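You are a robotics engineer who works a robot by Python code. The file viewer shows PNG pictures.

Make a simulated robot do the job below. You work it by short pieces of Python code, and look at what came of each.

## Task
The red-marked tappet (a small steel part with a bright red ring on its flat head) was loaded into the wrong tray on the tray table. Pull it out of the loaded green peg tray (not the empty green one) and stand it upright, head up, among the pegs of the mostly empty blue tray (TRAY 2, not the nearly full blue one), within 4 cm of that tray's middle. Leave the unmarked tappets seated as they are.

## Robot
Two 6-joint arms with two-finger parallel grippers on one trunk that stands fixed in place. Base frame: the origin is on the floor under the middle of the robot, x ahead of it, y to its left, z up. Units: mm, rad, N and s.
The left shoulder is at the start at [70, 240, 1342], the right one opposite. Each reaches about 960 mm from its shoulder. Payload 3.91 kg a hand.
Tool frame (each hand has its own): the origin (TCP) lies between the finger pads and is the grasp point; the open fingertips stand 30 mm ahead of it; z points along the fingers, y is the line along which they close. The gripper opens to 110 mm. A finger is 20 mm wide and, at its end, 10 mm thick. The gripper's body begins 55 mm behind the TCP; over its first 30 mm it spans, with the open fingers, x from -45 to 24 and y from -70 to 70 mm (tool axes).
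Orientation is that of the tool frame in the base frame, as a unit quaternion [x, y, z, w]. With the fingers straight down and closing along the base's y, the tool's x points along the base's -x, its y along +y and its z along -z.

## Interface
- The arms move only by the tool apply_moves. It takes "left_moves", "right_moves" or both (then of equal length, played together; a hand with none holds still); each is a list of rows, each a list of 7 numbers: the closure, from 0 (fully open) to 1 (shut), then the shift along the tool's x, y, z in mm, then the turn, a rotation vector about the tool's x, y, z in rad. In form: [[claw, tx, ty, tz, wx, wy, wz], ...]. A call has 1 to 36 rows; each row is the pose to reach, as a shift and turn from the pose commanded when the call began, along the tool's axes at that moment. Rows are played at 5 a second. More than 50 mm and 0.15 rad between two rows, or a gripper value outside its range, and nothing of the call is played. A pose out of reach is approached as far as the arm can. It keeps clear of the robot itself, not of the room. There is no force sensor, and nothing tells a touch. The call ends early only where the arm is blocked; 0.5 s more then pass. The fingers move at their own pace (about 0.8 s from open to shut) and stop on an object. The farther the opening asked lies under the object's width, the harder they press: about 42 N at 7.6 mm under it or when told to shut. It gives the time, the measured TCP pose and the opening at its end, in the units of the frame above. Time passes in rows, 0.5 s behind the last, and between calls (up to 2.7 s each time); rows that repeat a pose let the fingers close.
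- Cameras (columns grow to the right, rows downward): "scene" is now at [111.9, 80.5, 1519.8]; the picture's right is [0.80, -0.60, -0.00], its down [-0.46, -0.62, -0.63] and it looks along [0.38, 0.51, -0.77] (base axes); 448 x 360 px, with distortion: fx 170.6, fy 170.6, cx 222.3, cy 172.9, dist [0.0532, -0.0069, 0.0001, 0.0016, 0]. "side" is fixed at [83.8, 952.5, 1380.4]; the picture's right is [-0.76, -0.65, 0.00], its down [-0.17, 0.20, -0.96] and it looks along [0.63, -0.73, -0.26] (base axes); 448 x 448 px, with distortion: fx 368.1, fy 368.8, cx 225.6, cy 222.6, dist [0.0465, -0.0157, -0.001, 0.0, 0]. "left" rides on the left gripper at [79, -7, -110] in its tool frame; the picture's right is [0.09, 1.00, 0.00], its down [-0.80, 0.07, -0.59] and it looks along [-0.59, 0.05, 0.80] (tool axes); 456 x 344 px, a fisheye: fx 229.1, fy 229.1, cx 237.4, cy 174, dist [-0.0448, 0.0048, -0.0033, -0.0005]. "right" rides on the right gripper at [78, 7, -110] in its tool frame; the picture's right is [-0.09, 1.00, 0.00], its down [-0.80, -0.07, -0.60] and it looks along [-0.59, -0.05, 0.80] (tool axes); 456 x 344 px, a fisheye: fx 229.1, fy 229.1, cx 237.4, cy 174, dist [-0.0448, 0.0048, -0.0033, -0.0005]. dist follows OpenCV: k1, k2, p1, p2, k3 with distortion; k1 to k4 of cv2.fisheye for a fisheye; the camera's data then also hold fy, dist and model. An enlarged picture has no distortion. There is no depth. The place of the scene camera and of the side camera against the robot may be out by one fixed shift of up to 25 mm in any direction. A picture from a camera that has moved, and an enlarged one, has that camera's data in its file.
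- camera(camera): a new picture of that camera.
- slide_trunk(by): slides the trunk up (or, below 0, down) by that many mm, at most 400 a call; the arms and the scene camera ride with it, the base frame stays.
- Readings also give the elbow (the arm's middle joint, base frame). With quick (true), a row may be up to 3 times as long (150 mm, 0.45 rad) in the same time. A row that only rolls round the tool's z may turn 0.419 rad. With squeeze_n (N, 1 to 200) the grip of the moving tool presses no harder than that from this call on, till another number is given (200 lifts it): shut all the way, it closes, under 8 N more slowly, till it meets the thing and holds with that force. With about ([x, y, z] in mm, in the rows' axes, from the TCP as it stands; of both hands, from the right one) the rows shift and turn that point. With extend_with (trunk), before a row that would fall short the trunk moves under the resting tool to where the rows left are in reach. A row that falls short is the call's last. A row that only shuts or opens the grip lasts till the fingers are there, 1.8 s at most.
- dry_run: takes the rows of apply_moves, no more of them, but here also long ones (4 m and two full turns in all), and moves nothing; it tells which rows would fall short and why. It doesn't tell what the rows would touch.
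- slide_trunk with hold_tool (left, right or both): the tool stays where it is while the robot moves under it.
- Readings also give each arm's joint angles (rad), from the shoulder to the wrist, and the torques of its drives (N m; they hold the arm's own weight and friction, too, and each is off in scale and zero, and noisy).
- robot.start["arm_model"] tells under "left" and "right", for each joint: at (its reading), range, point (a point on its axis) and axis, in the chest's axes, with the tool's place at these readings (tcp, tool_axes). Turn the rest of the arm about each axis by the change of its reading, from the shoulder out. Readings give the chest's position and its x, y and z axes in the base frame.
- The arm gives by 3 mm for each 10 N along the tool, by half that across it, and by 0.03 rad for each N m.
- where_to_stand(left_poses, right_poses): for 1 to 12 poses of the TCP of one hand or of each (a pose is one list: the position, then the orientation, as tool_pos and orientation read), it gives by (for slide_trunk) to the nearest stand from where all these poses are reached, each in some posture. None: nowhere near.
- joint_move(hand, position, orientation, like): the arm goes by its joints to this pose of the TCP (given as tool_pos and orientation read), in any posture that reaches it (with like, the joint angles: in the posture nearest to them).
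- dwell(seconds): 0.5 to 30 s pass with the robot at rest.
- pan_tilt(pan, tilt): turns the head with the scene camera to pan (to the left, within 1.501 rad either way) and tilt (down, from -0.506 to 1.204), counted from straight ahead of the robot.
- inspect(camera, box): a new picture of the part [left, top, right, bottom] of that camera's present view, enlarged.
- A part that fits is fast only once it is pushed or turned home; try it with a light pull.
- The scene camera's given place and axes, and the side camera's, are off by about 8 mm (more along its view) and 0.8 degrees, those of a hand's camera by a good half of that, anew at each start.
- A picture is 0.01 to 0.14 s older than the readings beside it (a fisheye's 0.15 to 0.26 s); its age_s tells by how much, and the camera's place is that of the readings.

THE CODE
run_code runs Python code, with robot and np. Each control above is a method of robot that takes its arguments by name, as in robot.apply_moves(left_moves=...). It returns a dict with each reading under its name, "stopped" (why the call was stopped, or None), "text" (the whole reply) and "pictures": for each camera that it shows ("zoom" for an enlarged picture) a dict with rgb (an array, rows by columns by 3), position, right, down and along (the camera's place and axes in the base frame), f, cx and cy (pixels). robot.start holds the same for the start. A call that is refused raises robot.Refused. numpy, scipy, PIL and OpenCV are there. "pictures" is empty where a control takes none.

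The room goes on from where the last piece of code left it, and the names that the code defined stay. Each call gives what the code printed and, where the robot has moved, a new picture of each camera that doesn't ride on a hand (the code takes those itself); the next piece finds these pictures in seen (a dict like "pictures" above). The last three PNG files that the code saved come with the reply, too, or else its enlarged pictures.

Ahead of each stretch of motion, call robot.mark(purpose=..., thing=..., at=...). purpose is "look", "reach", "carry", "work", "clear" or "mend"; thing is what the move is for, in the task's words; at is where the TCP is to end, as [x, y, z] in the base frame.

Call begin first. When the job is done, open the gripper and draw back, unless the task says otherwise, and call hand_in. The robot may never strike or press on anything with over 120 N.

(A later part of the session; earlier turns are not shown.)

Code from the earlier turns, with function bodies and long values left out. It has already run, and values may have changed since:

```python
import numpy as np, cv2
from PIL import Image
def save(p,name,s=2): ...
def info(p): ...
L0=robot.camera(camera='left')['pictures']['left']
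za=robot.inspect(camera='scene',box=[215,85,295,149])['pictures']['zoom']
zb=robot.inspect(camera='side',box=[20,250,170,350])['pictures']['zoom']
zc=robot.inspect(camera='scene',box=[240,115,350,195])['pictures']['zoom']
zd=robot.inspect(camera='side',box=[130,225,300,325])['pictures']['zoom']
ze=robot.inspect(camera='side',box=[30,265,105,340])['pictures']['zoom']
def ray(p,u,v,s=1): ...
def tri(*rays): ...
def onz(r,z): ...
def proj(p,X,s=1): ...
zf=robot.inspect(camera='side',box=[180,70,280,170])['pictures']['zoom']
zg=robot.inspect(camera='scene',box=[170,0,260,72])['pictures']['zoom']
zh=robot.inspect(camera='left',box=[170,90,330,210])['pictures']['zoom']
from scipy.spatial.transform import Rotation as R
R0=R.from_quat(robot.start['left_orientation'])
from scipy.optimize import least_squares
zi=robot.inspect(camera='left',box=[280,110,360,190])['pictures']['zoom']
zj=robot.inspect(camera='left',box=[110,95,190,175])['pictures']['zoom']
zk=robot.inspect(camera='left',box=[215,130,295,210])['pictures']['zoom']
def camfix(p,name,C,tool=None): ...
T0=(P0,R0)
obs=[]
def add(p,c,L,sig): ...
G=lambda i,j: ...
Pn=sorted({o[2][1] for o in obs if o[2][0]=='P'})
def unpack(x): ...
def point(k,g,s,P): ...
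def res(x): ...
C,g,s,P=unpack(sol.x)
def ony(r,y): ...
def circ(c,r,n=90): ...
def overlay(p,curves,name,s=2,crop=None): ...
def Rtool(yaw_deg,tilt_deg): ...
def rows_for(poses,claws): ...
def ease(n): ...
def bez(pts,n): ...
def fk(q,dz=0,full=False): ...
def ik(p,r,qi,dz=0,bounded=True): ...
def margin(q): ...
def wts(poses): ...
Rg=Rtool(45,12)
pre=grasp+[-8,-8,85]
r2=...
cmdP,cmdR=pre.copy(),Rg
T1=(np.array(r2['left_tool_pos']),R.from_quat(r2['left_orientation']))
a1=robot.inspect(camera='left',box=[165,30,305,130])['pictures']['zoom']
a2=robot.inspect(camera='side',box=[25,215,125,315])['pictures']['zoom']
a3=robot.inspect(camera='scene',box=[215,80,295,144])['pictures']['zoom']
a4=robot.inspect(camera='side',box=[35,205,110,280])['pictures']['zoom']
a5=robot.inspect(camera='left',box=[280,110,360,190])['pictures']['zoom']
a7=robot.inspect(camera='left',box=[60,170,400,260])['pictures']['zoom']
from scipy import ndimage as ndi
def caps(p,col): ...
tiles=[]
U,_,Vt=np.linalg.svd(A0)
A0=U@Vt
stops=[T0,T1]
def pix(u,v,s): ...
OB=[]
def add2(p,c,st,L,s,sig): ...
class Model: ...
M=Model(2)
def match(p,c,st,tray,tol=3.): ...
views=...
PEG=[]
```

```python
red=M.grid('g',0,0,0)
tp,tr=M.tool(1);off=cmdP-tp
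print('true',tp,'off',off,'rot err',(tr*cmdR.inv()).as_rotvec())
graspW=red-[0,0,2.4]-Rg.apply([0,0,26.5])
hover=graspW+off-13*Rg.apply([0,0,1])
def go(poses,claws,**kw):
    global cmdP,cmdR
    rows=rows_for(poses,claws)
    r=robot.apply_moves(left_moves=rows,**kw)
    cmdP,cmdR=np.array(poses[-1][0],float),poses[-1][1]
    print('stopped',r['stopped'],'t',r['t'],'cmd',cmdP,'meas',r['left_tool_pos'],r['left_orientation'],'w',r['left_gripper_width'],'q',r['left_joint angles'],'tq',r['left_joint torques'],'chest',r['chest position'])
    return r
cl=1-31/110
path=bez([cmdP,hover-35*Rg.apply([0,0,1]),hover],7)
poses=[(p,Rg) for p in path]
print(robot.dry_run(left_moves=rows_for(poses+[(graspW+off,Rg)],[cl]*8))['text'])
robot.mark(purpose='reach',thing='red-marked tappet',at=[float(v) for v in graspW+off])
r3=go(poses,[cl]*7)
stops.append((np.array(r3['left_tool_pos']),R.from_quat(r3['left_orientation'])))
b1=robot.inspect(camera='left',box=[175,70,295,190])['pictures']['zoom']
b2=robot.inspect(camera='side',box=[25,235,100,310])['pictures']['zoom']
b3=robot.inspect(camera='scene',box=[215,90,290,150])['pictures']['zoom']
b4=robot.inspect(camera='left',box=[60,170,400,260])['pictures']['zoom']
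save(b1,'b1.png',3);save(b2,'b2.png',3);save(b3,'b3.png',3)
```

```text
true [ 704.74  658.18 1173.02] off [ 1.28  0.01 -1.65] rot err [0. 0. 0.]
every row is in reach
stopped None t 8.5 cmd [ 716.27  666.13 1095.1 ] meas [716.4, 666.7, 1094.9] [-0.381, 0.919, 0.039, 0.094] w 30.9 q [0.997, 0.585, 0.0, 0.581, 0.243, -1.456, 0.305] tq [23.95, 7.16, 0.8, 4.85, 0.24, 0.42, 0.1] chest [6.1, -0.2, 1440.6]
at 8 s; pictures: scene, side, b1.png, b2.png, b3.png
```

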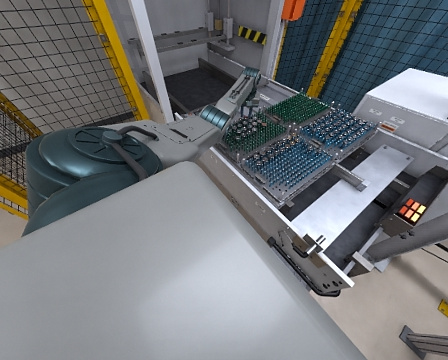

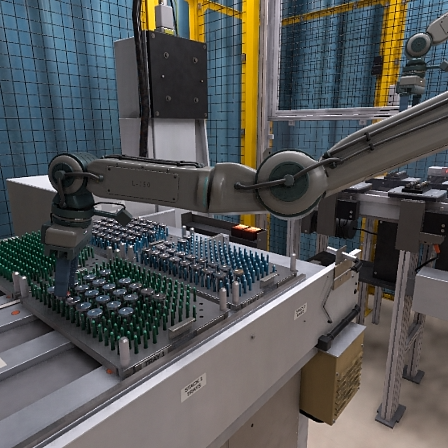

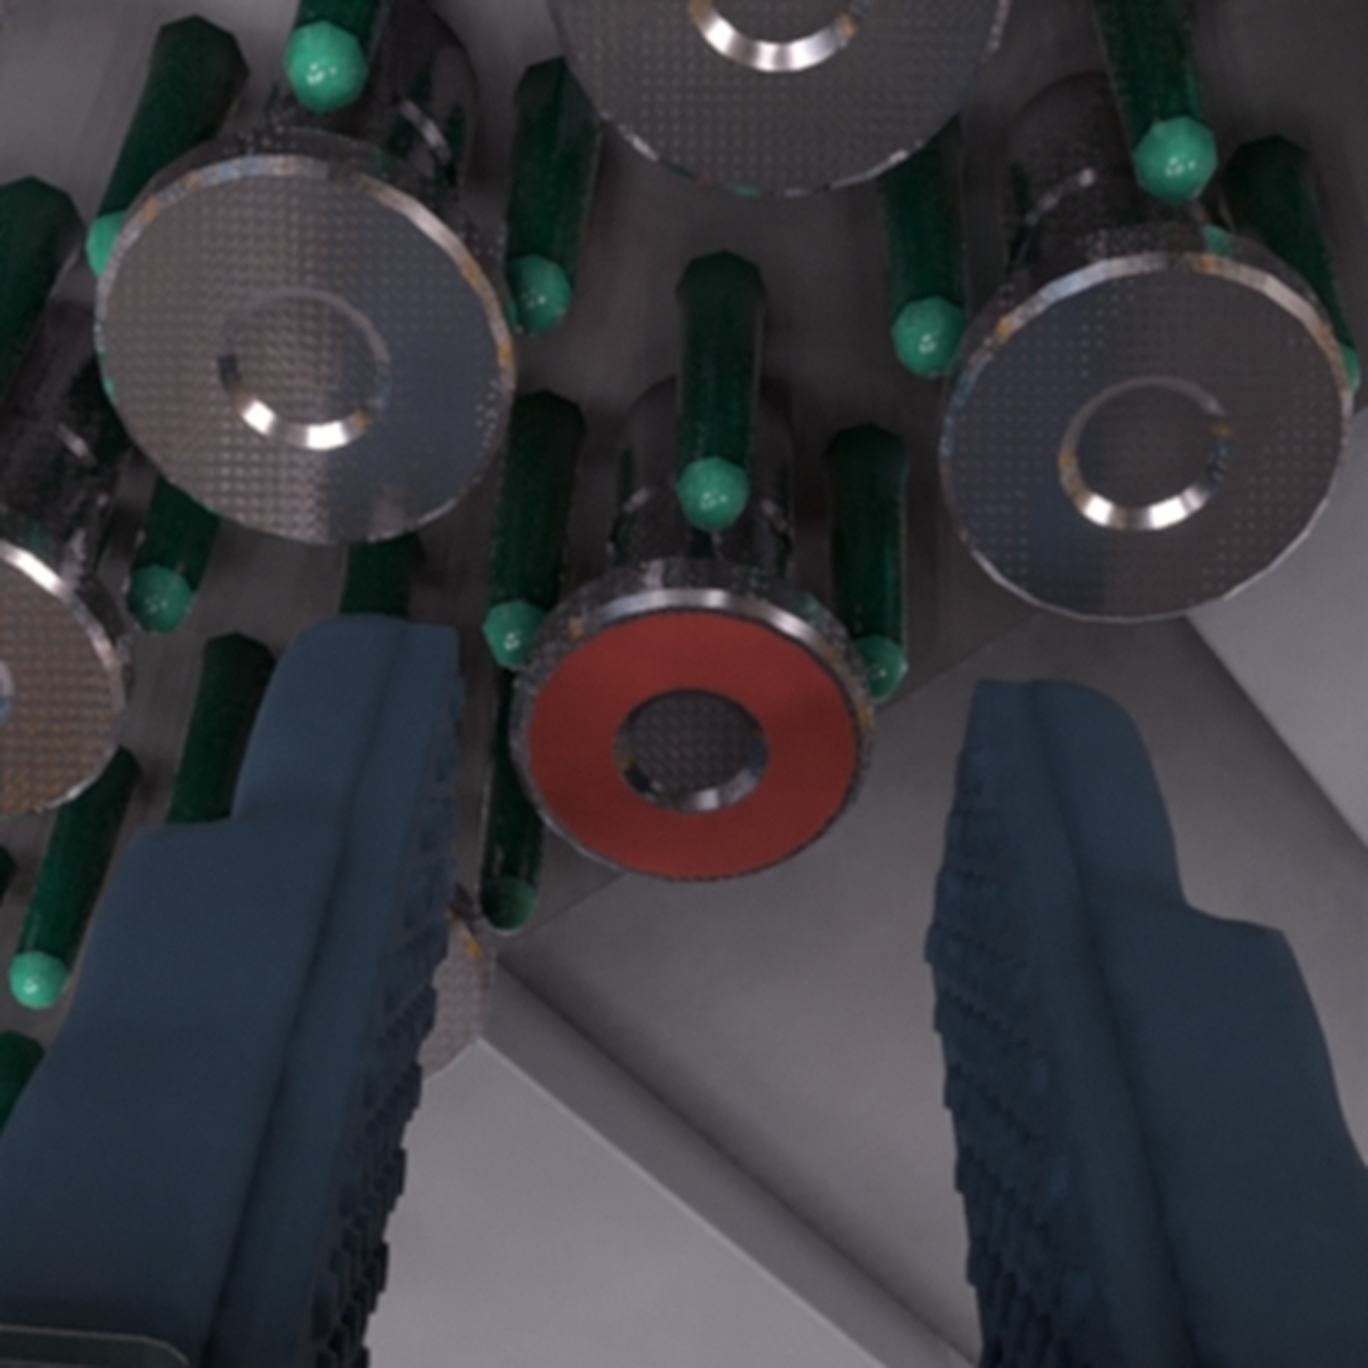

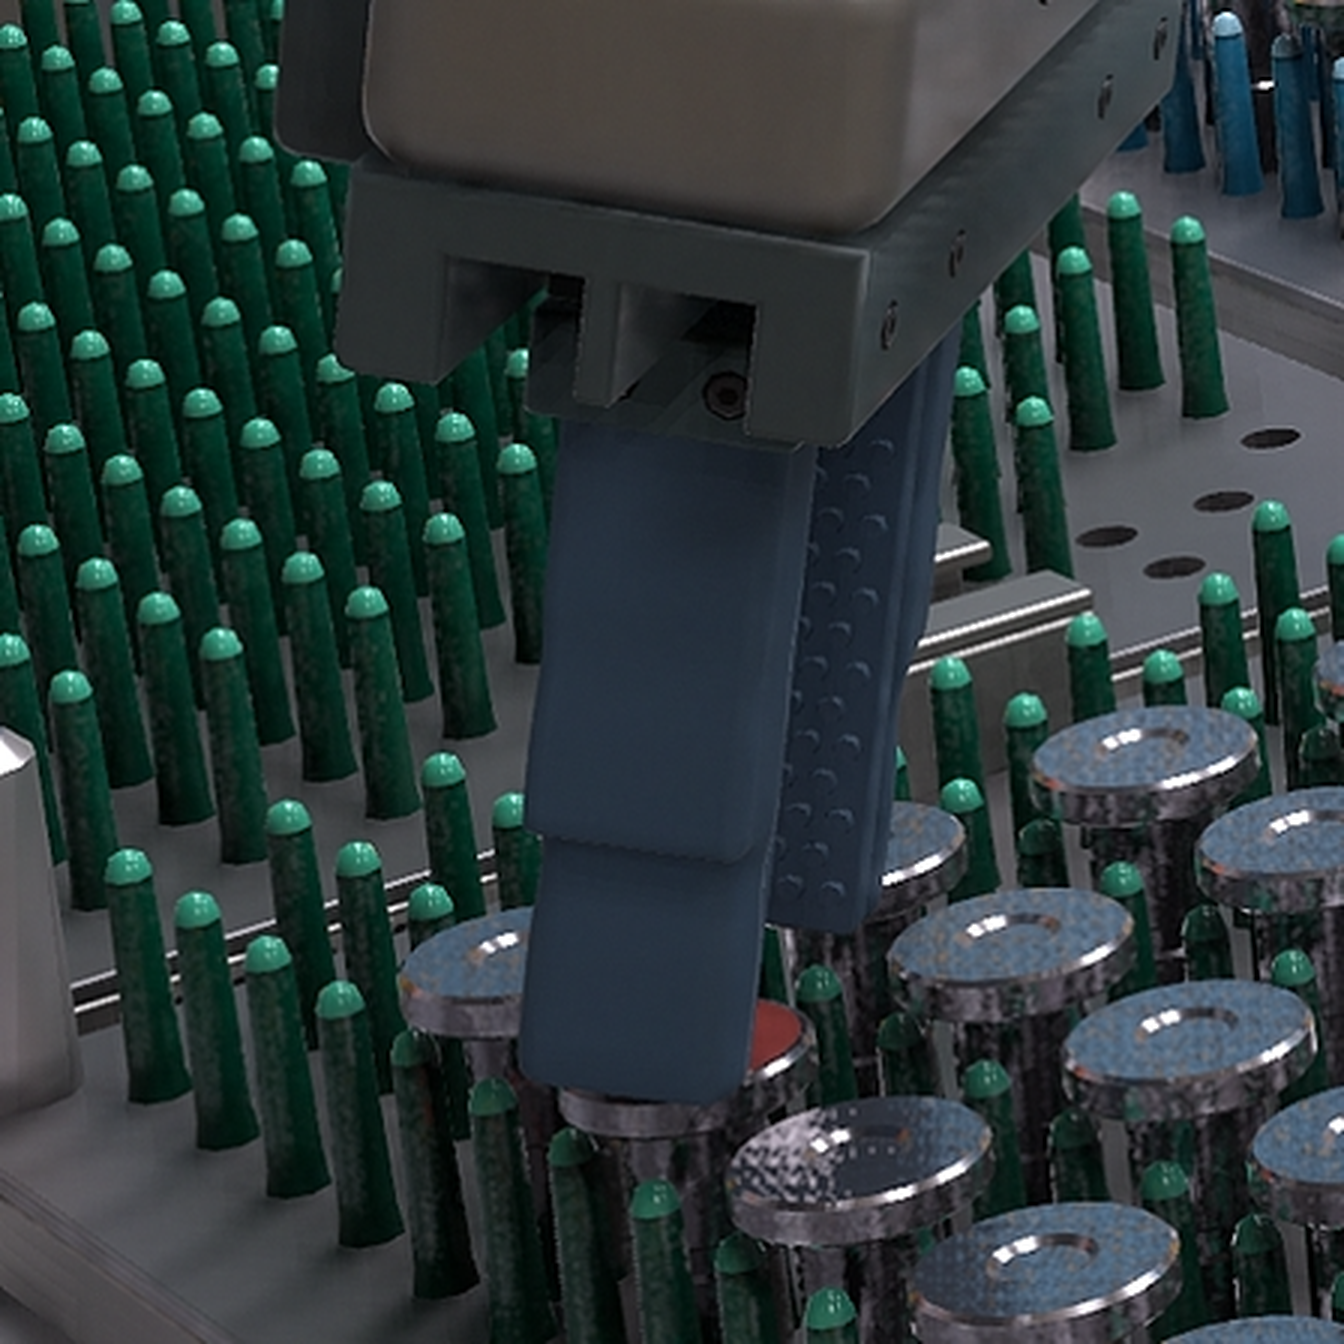

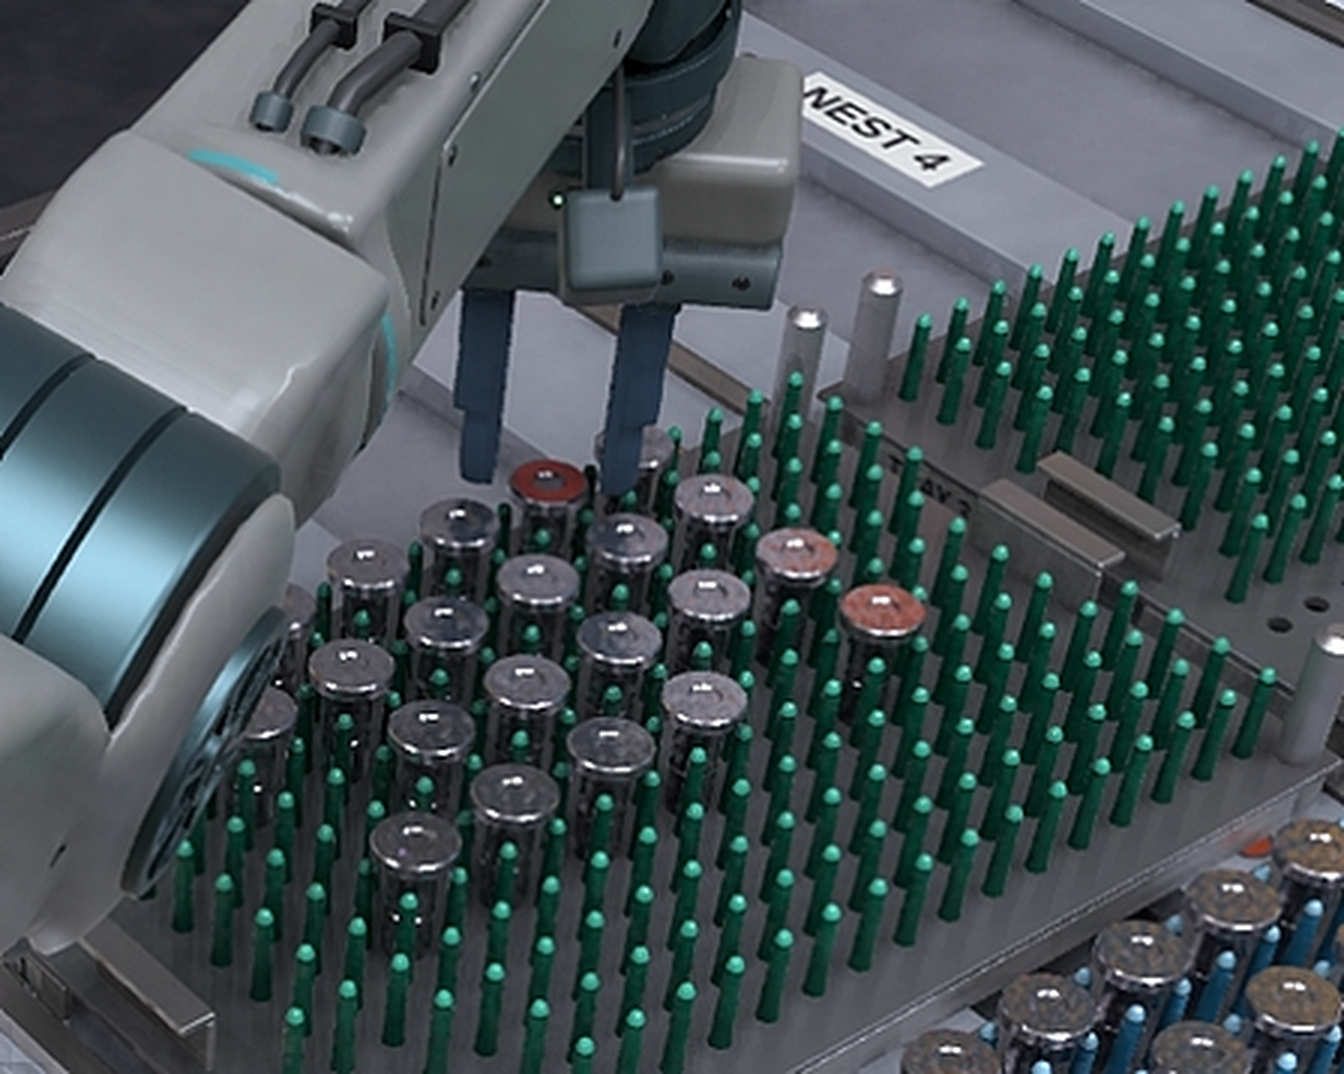

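```python
hw=30.9/2
add2(b1,'left',2,[(G(0,0),691,747),(G(0,-1),306,357),(G(-1,0),1143,443)],3,5)
add2(b1,'left',2,[(('F',1,-hw),457,628),(('F',1,hw),976,681)],3,4)
add2(b2,'side',2,[(('S',0),889,325),(('S',1),956,253),(('S',2),1105,97),(('S',3),1160,38),(('B',1,1,hw),726,394),(('F',1,-hw),853,935)],3,3)
add2(b3,'scene',2,[(('S',2),667,277),(('S',3),741,283),(('F',1,-hw),603,495),(('F',1,hw),492,483),(G(0,0),548,481)],3,2.5)
def grow(n):
    global M
    old=M;M=Model(n);M.x[:len(old.x)]=old.x
# pad face offset as one more unknown
_pt=Model.pt
def pt2(m,k,st,c,x=None,T=None):
    if k[0]=='F': k=('F',k[1],k[2]+np.sign(k[2])*0.4)
    return _pt(m,k,st,c,x,T)
Model.pt=pt2
grow(3);M.fit()
for v in [(b1,'left',2,'g'),(b4,'left',2,'g'),(b3,'scene',2,'g')]: match(*v)
M.fit();M.report()
tp,tr=M.tool(2);red=M.grid('g',0,0,0)
print('tool',tp,'cmd-true',cmdP-tp,'rot err',(tr*cmdR.inv()).as_rotvec()*1000)
print('red rim centre in tool',tr.inv().apply(red-[0,0,2.4]-tp))
for k in (G(1,0),G(0,-1),G(1,-1),G(-1,0)): print(k,tr.inv().apply(M.pt(k,2,'left')-[0,0,2.4]-tp))
def fing(st,hw):
    tp,tr=M.tool(st);return [(np.array([tp+tr.apply([x,sy*y,z]) for x,y,z in ((10,hw,10),(10,hw,30),(-10,hw,30),(-10,hw+10,30),(10,hw+10,30),(10,hw,30))]),(255,0,255)) for sy in (1,-1)]
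cur=[(circ(M.pt(k,2,''),11.6),(255,255,0)) for k in [G(0,0),G(-1,0),G(1,0),G(0,-1),G(1,-1)]]+fing(2,hw)
overlay(M.cam(b1,'left',2),cur,'b1.png',2);overlay(M.cam(b2,'side',2),cur,'b2.png',2)
```

```text
left 2 g 11 3
left 2 g 64 27
scene 2 g 220 139
  big left 1 ('P', 'gfl') [-0.08  2.36]
scene [ 1.8422  1.8012  2.5963 -0.0013  0.0047 -0.0044]
side [-0.3087  1.1516 -4.1938  0.005  -0.0018  0.0035]
left [ 0.3177  5.8623  9.0021 -0.0045  0.0035 -0.014 ]
shift [  1.3572  -3.6864 -17.314 ]
g [ 722.1534  672.2795 1058.7951    0.0006   35.8533]
tilt [-0.0009  0.0005]
b [561.0892 416.3446   0.0011  -0.1441]
s [ 23.3249  45.479   25.0128 -63.5691]
blk [  5.4619  15.7427 -48.2095]
w [9.6248]
hc [10.2066 10.5016 10.4056]
T0 [ 0.4825  0.0758 -0.7942  0.0031 -0.     -0.0001]
T1 [ 0.4173 -0.0771 -0.018   0.0015  0.004   0.0002]
T2 [-0.9948  0.042   1.0266  0.0011 -0.0041 -0.0015]
tool [ 715.41  666.74 1095.93] cmd-true [ 0.87 -0.61 -0.82] rot err [-2.83 -0.12 -0.88]
red rim centre in tool [-0.36 -0.77 40.48]
('G', 1, 0) [-25.18 -26.08  45.79]
('G', 0, -1) [ 24.43 -26.15  35.33]
('G', 1, -1) [ -0.4  -51.47  40.64]
('G', -1, 0) [24.47 24.55 35.16]
at 8 s; pictures: b1.png, b2.png
```

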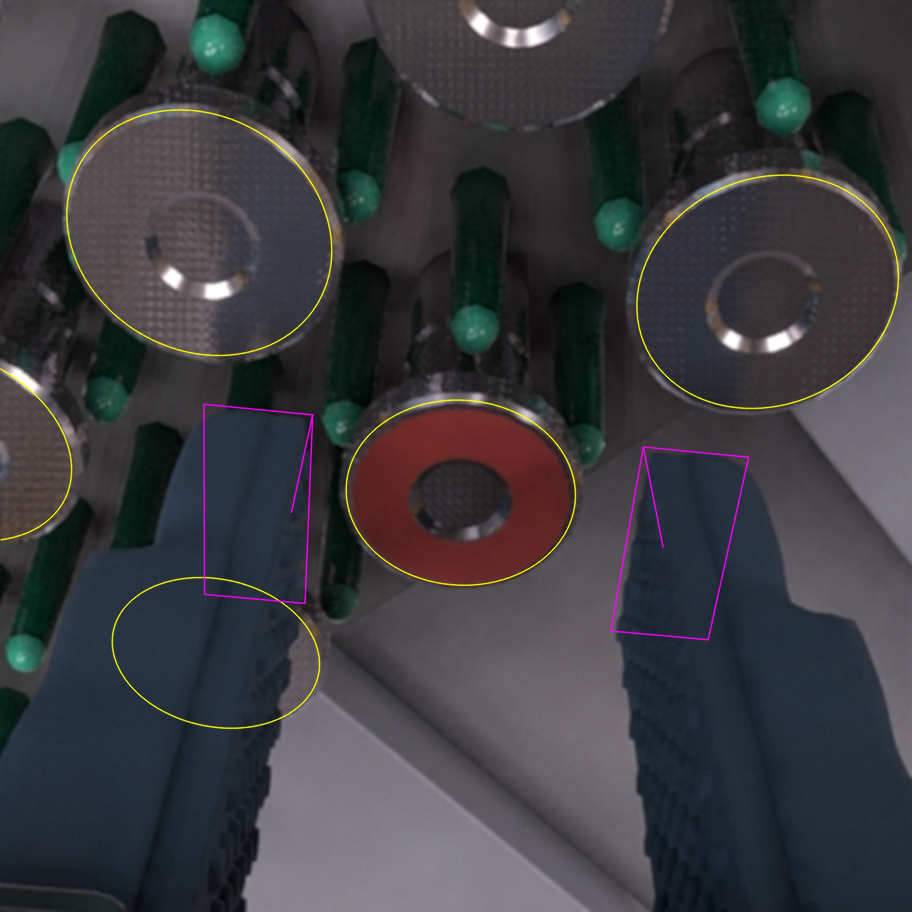

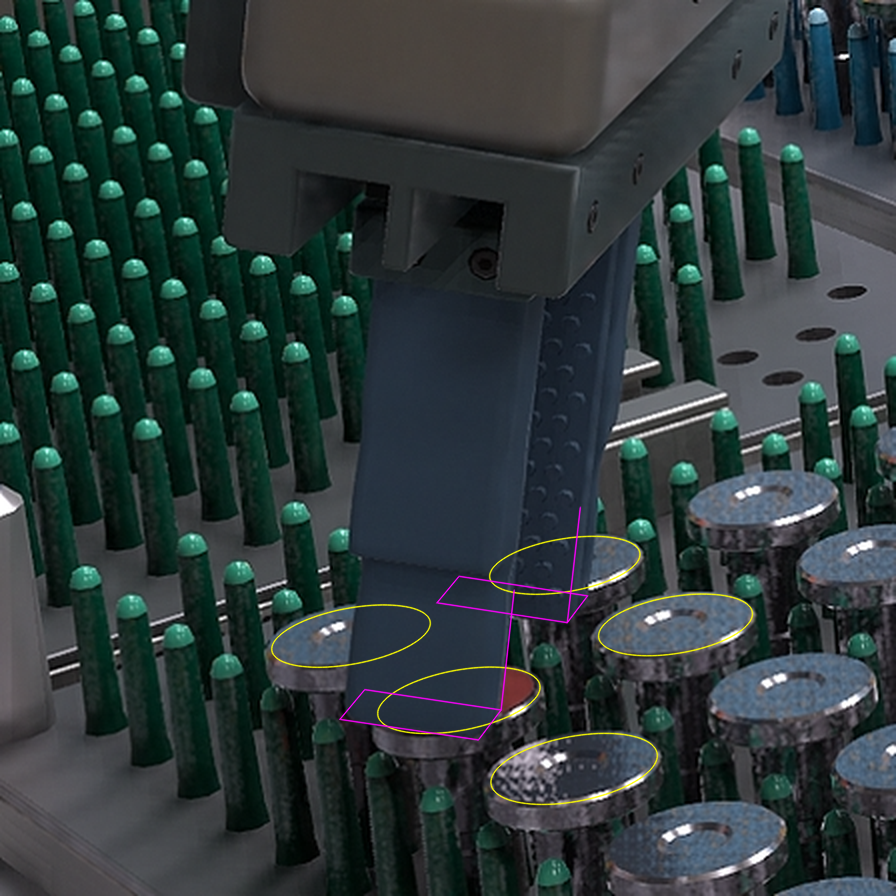

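```python
tgt=cmdP+tr.apply([-0.35,-0.75,14.0])
poses=[(cmdP+(tgt-cmdP)*e,Rg) for e in ease(4)]+[(tgt,Rg),(tgt,Rg)]
robot.mark(purpose='reach',thing='red-marked tappet',at=[float(v) for v in tgt])
r4=go(poses,[cl]*5+[1.0],squeeze_n=30)
stops.append((np.array(r4['left_tool_pos']),R.from_quat(r4['left_orientation'])))
c1=robot.inspect(camera='left',box=[175,70,295,190])['pictures']['zoom']
c2=robot.inspect(camera='side',box=[25,245,100,320])['pictures']['zoom']
c3=robot.inspect(camera='scene',box=[215,90,290,150])['pictures']['zoom']
c4=robot.inspect(camera='left',box=[60,170,400,260])['pictures']['zoom']
save(c1,'c1.png',3);save(c2,'c2.png',3);save(c3,'c3.png',2)
```

```text
stopped None t 11.3 cmd [ 719.11  667.86 1081.48] meas [719.6, 669.3, 1081.1] [-0.381, 0.919, 0.041, 0.095] w 23.8 q [1.023, 0.574, 0.0, 0.506, 0.225, -1.401, 0.295] tq [23.88, 7.72, 0.76, 5.65, 0.42, 0.2, 0.15] chest [6.1, -0.1, 1440.6]
at 11 s; pictures: scene, side, c1.png, c2.png, c3.png
```

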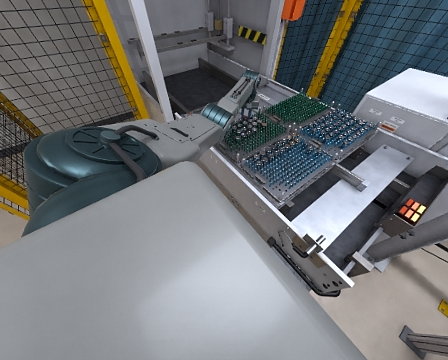

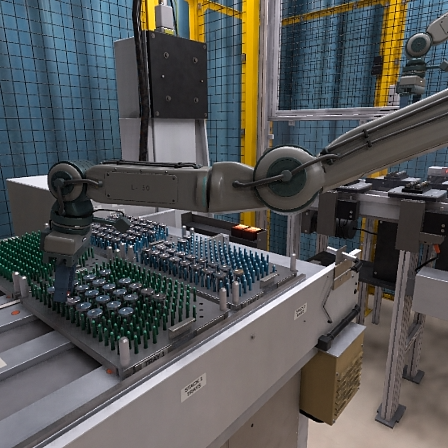

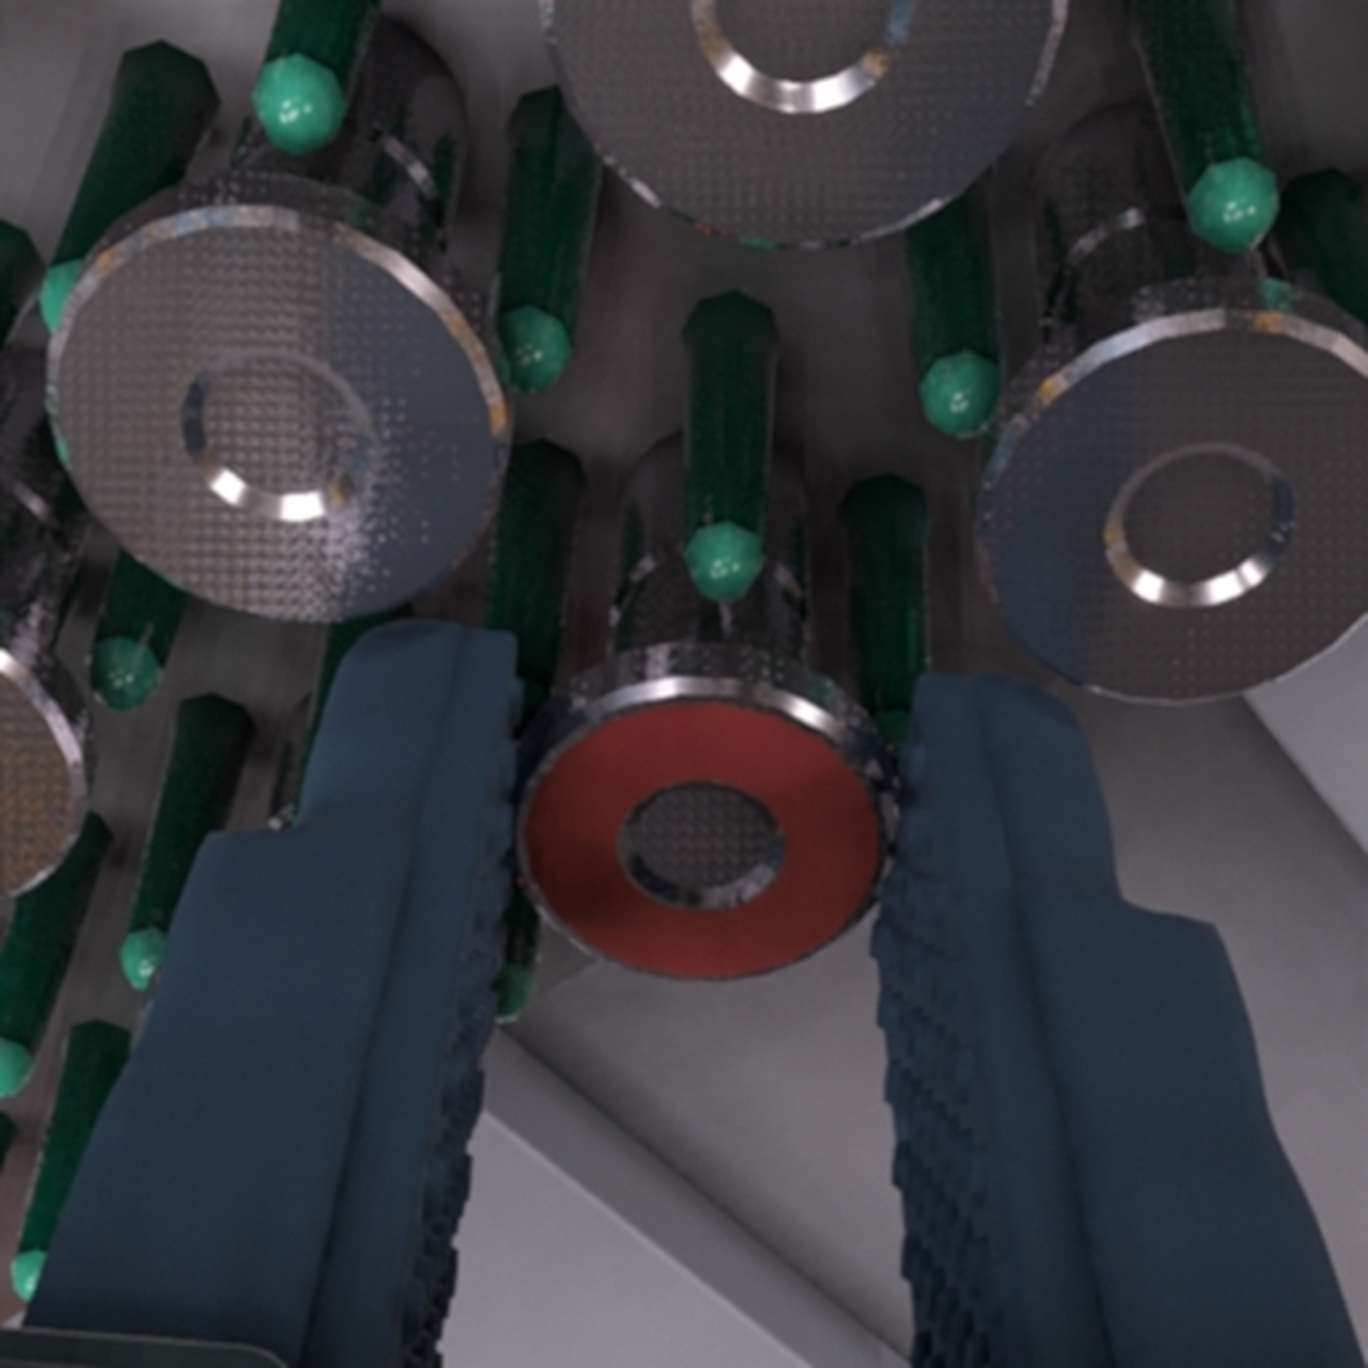

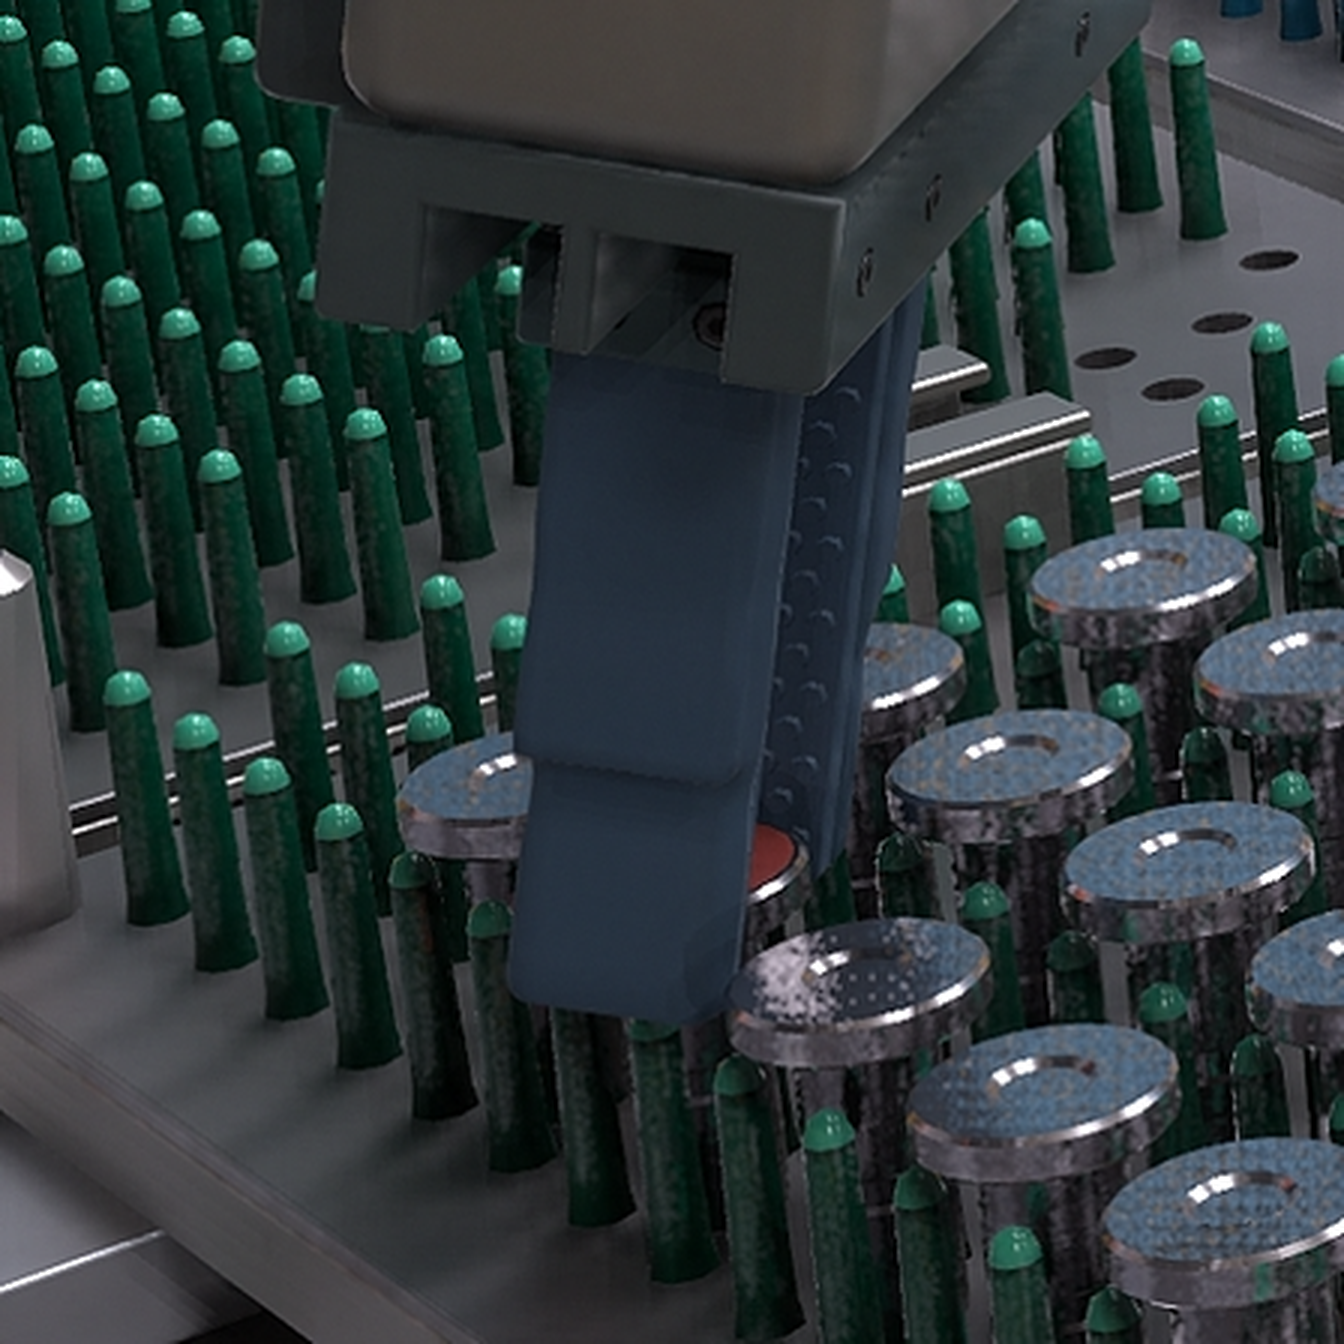

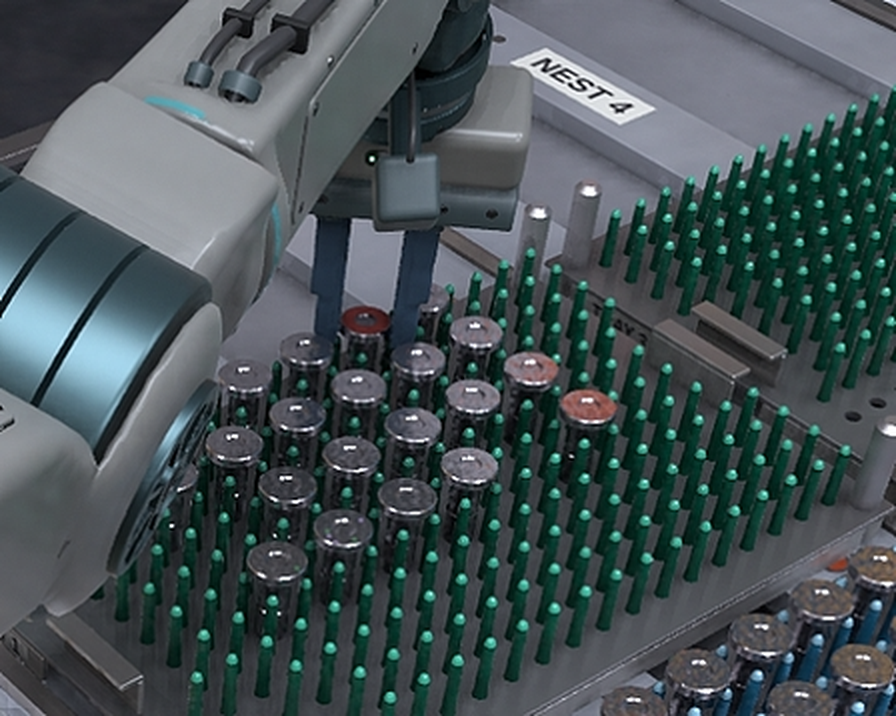

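```python
hw=23.8/2
add2(c1,'left',3,[(G(0,-1),277,422),(G(-1,0),1201,514)],3,5)
add2(c1,'left',3,[(('F',1,-hw),516,633),(('F',1,hw),918,674)],3,4)
add2(c2,'side',3,[(('S',0),865,272),(('S',1),933,197),(('S',2),1083,35)],3,3)
add2(c3,'scene',3,[(('S',3),493,213),(G(1,-3),587,406)],2,2)
grow(4);M.fit()
for v in [(c4,'left',3,'g'),(c3,'scene',3,'g')]: match(*v)
M.fit()
tp,tr=M.tool(3);red=M.grid('g',0,0,0)
head_obs=onz(ray(M.cam(c1,'left',3),702,840,3),red[2])
headT=tr.inv().apply(head_obs-tp);upT=tr.inv().apply([0,0,1])
print('tool',tp,'cmd-true',cmdP-tp,'head',head_obs,red,'in tool',headT)
for n in ('bnl','bnr','gnl','gfl','gnr'): print(n,M.get('P'+n))
mid=(M.get('Pbnl')+M.get('Pbnr'))/2+(M.get('Pgfl')-M.get('Pgnl'))/2;print('middle',mid)
for i in (3,3.5,4):
    for j in (-2,-2.5,-3): c=M.grid('b',i,j,0);print(i,j,c,np.linalg.norm((c-mid)[:2]))
graspCmd=cmdP.copy();grasp_off=cmdP-tp
up=cmdP+[0,0,52]
poses=[(cmdP+(up-cmdP)*e,Rg) for e in ease(7)]
robot.mark(purpose='carry',thing='red-marked tappet',at=[float(v) for v in up])
r5=go(poses,[1.0]*7)
stops.append((np.array(r5['left_tool_pos']),R.from_quat(r5['left_orientation'])))
d1=robot.inspect(camera='left',box=[175,70,295,190])['pictures']['zoom']
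d2=robot.inspect(camera='side',box=[25,240,100,315])['pictures']['zoom']
d3=robot.inspect(camera='scene',box=[215,90,290,150])['pictures']['zoom']
save(d1,'d1.png',2);save(d2,'d2.png',3);save(d3,'d3.png',2)
```

```text
left 3 g 58 31
scene 3 g 217 133
tool [ 718.81  669.01 1082.48] cmd-true [ 0.3  -1.15 -1.  ] head [ 722.82  673.34 1058.24] [ 722.48  672.42 1058.24] in tool [-0.8   0.1  24.93]
bnl [ 504.33  436.28 1062.36]
bnr [ 504.88  218.44 1062.46]
gnl [ 503.73  691.75 1063.86]
gfl [ 851.21  692.17 1061.21]
gnr [ 504.48  473.72 1062.29]
middle [ 678.35  327.57 1061.08]
3 -2 [ 669.08  344.75 1058.01] 19.523440845860446
3 -2.5 [ 669.1   326.81 1058.  ] 9.279352851364191
3 -3 [ 669.12  308.88 1058.  ] 20.839825538661955
3.5 -2 [ 687.01  344.77 1058.  ] 19.261923784786084
3.5 -2.5 [ 687.03  326.84 1057.99] 8.715695885539978
3.5 -3 [ 687.06  308.9  1057.98] 20.59503080626394
4 -2 [ 704.94  344.79 1057.98] 31.68799402902363
4 -2.5 [ 704.97  326.86 1057.97] 26.62837983170869
4 -3 [ 704.99  308.93 1057.96] 32.51557398545337
stopped None t 13.3 cmd [ 719.11  667.86 1133.48] meas [719.3, 669.1, 1133.8] [-0.381, 0.919, 0.042, 0.095] w 23.8 q [1.037, 0.593, 0.0, 0.618, 0.227, -1.527, 0.302] tq [24.09, 7.04, 1.13, 5.78, 0.43, 0.2, 0.15] chest [6.1, -0.0, 1440.6]
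at 13 s; pictures: scene, side, d1.png, d2.png, d3.png
```

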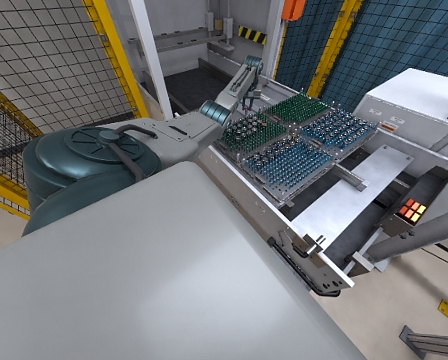

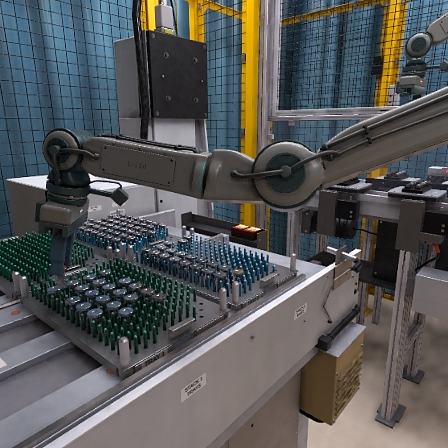

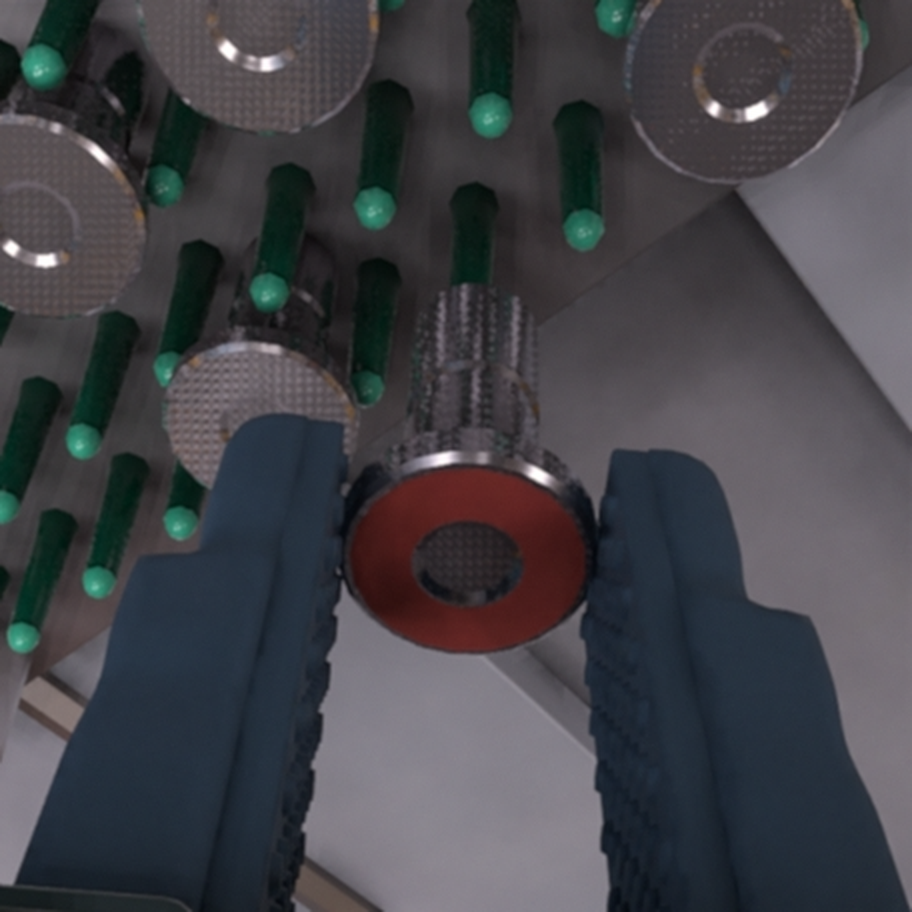

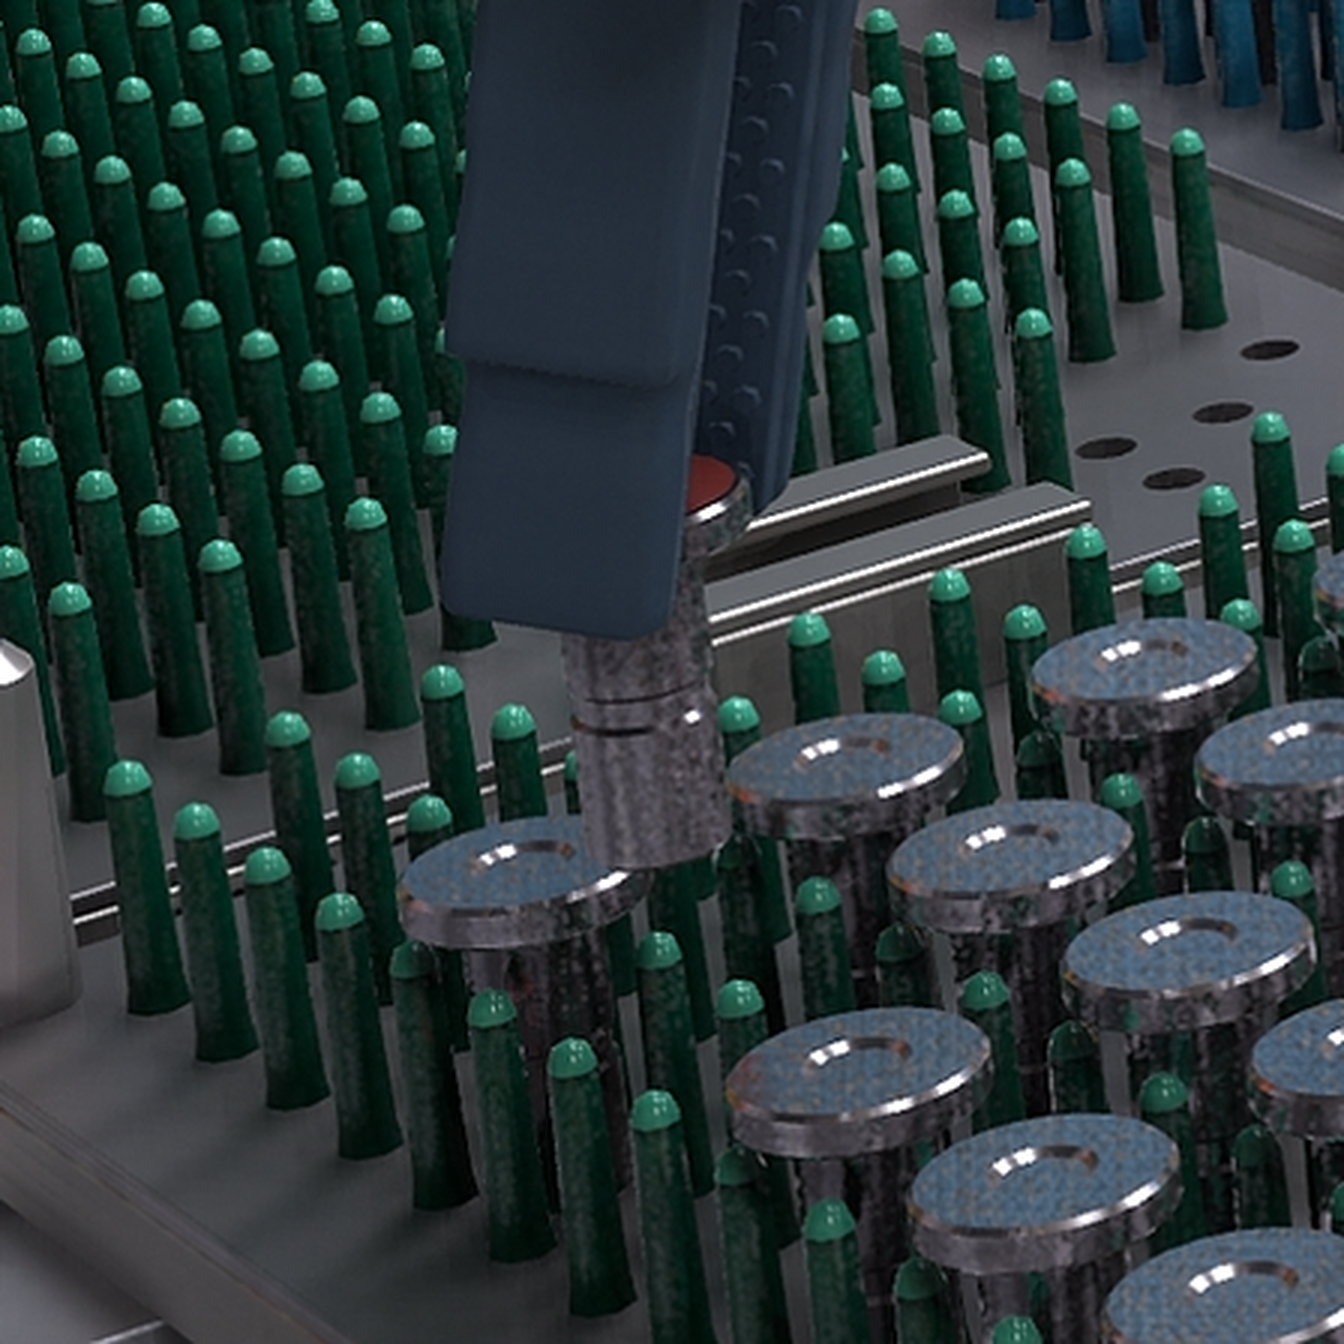

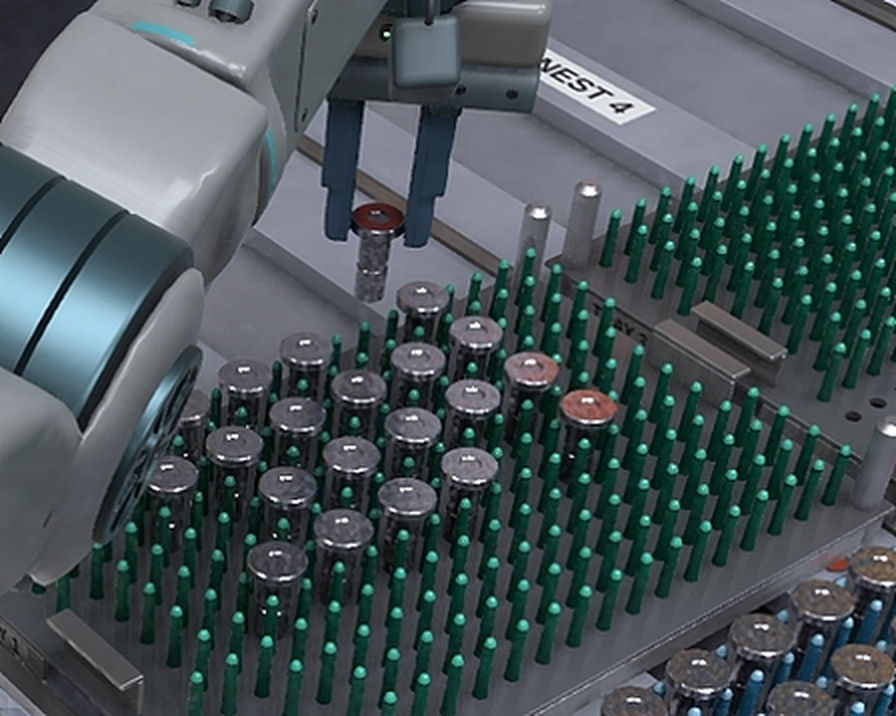

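```python
cell=M.grid('b',3.5,-2.5,0)
Rp=Rtool(0,12)
n=16;e=ease(n)
h0=cmdP+Rg.apply(headT)                      # head top, in commanded coordinates
h1=cell+grasp_off+[0,0,37]
poses=[]
for t in e:
    r=Rtool(45*(1-t),12);h=h0+(h1-h0)*t
    u=np.clip((t-.9)/.1,0,1);h[2]=h0[2]+(h1[2]-h0[2])*u**1.5
    poses.append((h-r.apply(headT),r))
q=np.array(r5['left_joint angles'])
for p,r in poses[1::2]:
    q,er=ik(p,r,q,100,False);print(p,q,'elbow',fk(q,100,True)[2][3])
final=(poses[-1][0]-[0,0,37],Rp);q,er=ik(*final,q,100,False);print('final',final[0],q,fk(q,100,True)[2][3])
dr=robot.dry_run(left_moves=rows_for(poses+[final],[1.0]*(n+1)))['text'];print(dr)
if dr.startswith('every row'):
    robot.mark(purpose='carry',thing='red-marked tappet',at=[float(v) for v in final[0]])
    r6=go(poses,[1.0]*n)
    stops.append((np.array(r6['left_tool_pos']),R.from_quat(r6['left_orientation'])))
    e1=robot.inspect(camera='left',box=[175,50,295,170])['pictures']['zoom']
    e4=robot.inspect(camera='left',box=[60,170,400,260])['pictures']['zoom']
    u,v=proj(robot.start['pictures']['side'],cell+[0,0,45])[0]
    e2=robot.inspect(camera='side',box=[int(u-38),int(v-42),int(u+37),int(v+33)])['pictures']['zoom']
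    e3=robot.inspect(camera='scene',box=[250,120,330,184])['pictures']['zoom']
    save(e1,'e1.png',3);save(e2,'e2.png',3);save(e3,'e3.png',3)
```

```text
[ 717.42  653.11 1133.48] [ 1.    0.58  0.    0.68  0.24 -1.55  0.3 ] elbow [ 369.04  465.5  1273.7 ]
[ 713.    614.26 1133.48] [ 0.9   0.56  0.    0.87  0.29 -1.64  0.29] elbow [ 355.04  458.37 1242.79]
[ 706.81  559.39 1133.48] [ 0.81  0.52  0.    1.07  0.32 -1.72  0.26] elbow [ 342.17  443.95 1211.86]
[ 699.82  496.54 1133.48] [ 0.75  0.46  0.    1.23  0.32 -1.8   0.21] elbow [ 334.39  420.6  1184.84]
[ 692.94  433.74 1133.48] [ 0.7   0.37  0.    1.36  0.29 -1.87  0.15] elbow [ 331.65  389.39 1162.93]
[ 687.04  378.99 1133.48] [ 0.68  0.29  0.    1.44  0.24 -1.91  0.07] elbow [ 331.54  355.65 1147.24]
[ 682.92  340.27 1126.9 ] [ 0.65  0.22  0.    1.48  0.2  -1.93  0.01] elbow [ 329.38  327.96 1135.98]
[ 681.37  325.59 1118.21] [ 0.64  0.19  0.    1.49  0.18 -1.92 -0.02] elbow [ 326.12  316.5  1130.21]
final [ 681.37  325.59 1081.21] [ 0.6   0.18  0.    1.45  0.17 -1.84 -0.02] [ 313.12  314.21 1119.42]
every row is in reach
stopped None t 17.9 cmd [ 681.37  325.59 1118.21] meas [680.2, 326.0, 1118.4] [0.0, 0.995, 0.001, 0.104] w 23.8 q [0.635, 0.192, 0.0, 1.504, 0.187, -1.929, -0.016] tq [21.92, 1.95, 0.54, 4.58, 0.4, 0.41, 0.1] chest [4.3, -0.2, 1441.7]
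at 18 s; pictures: scene, side, e1.png, e2.png, e3.png
```

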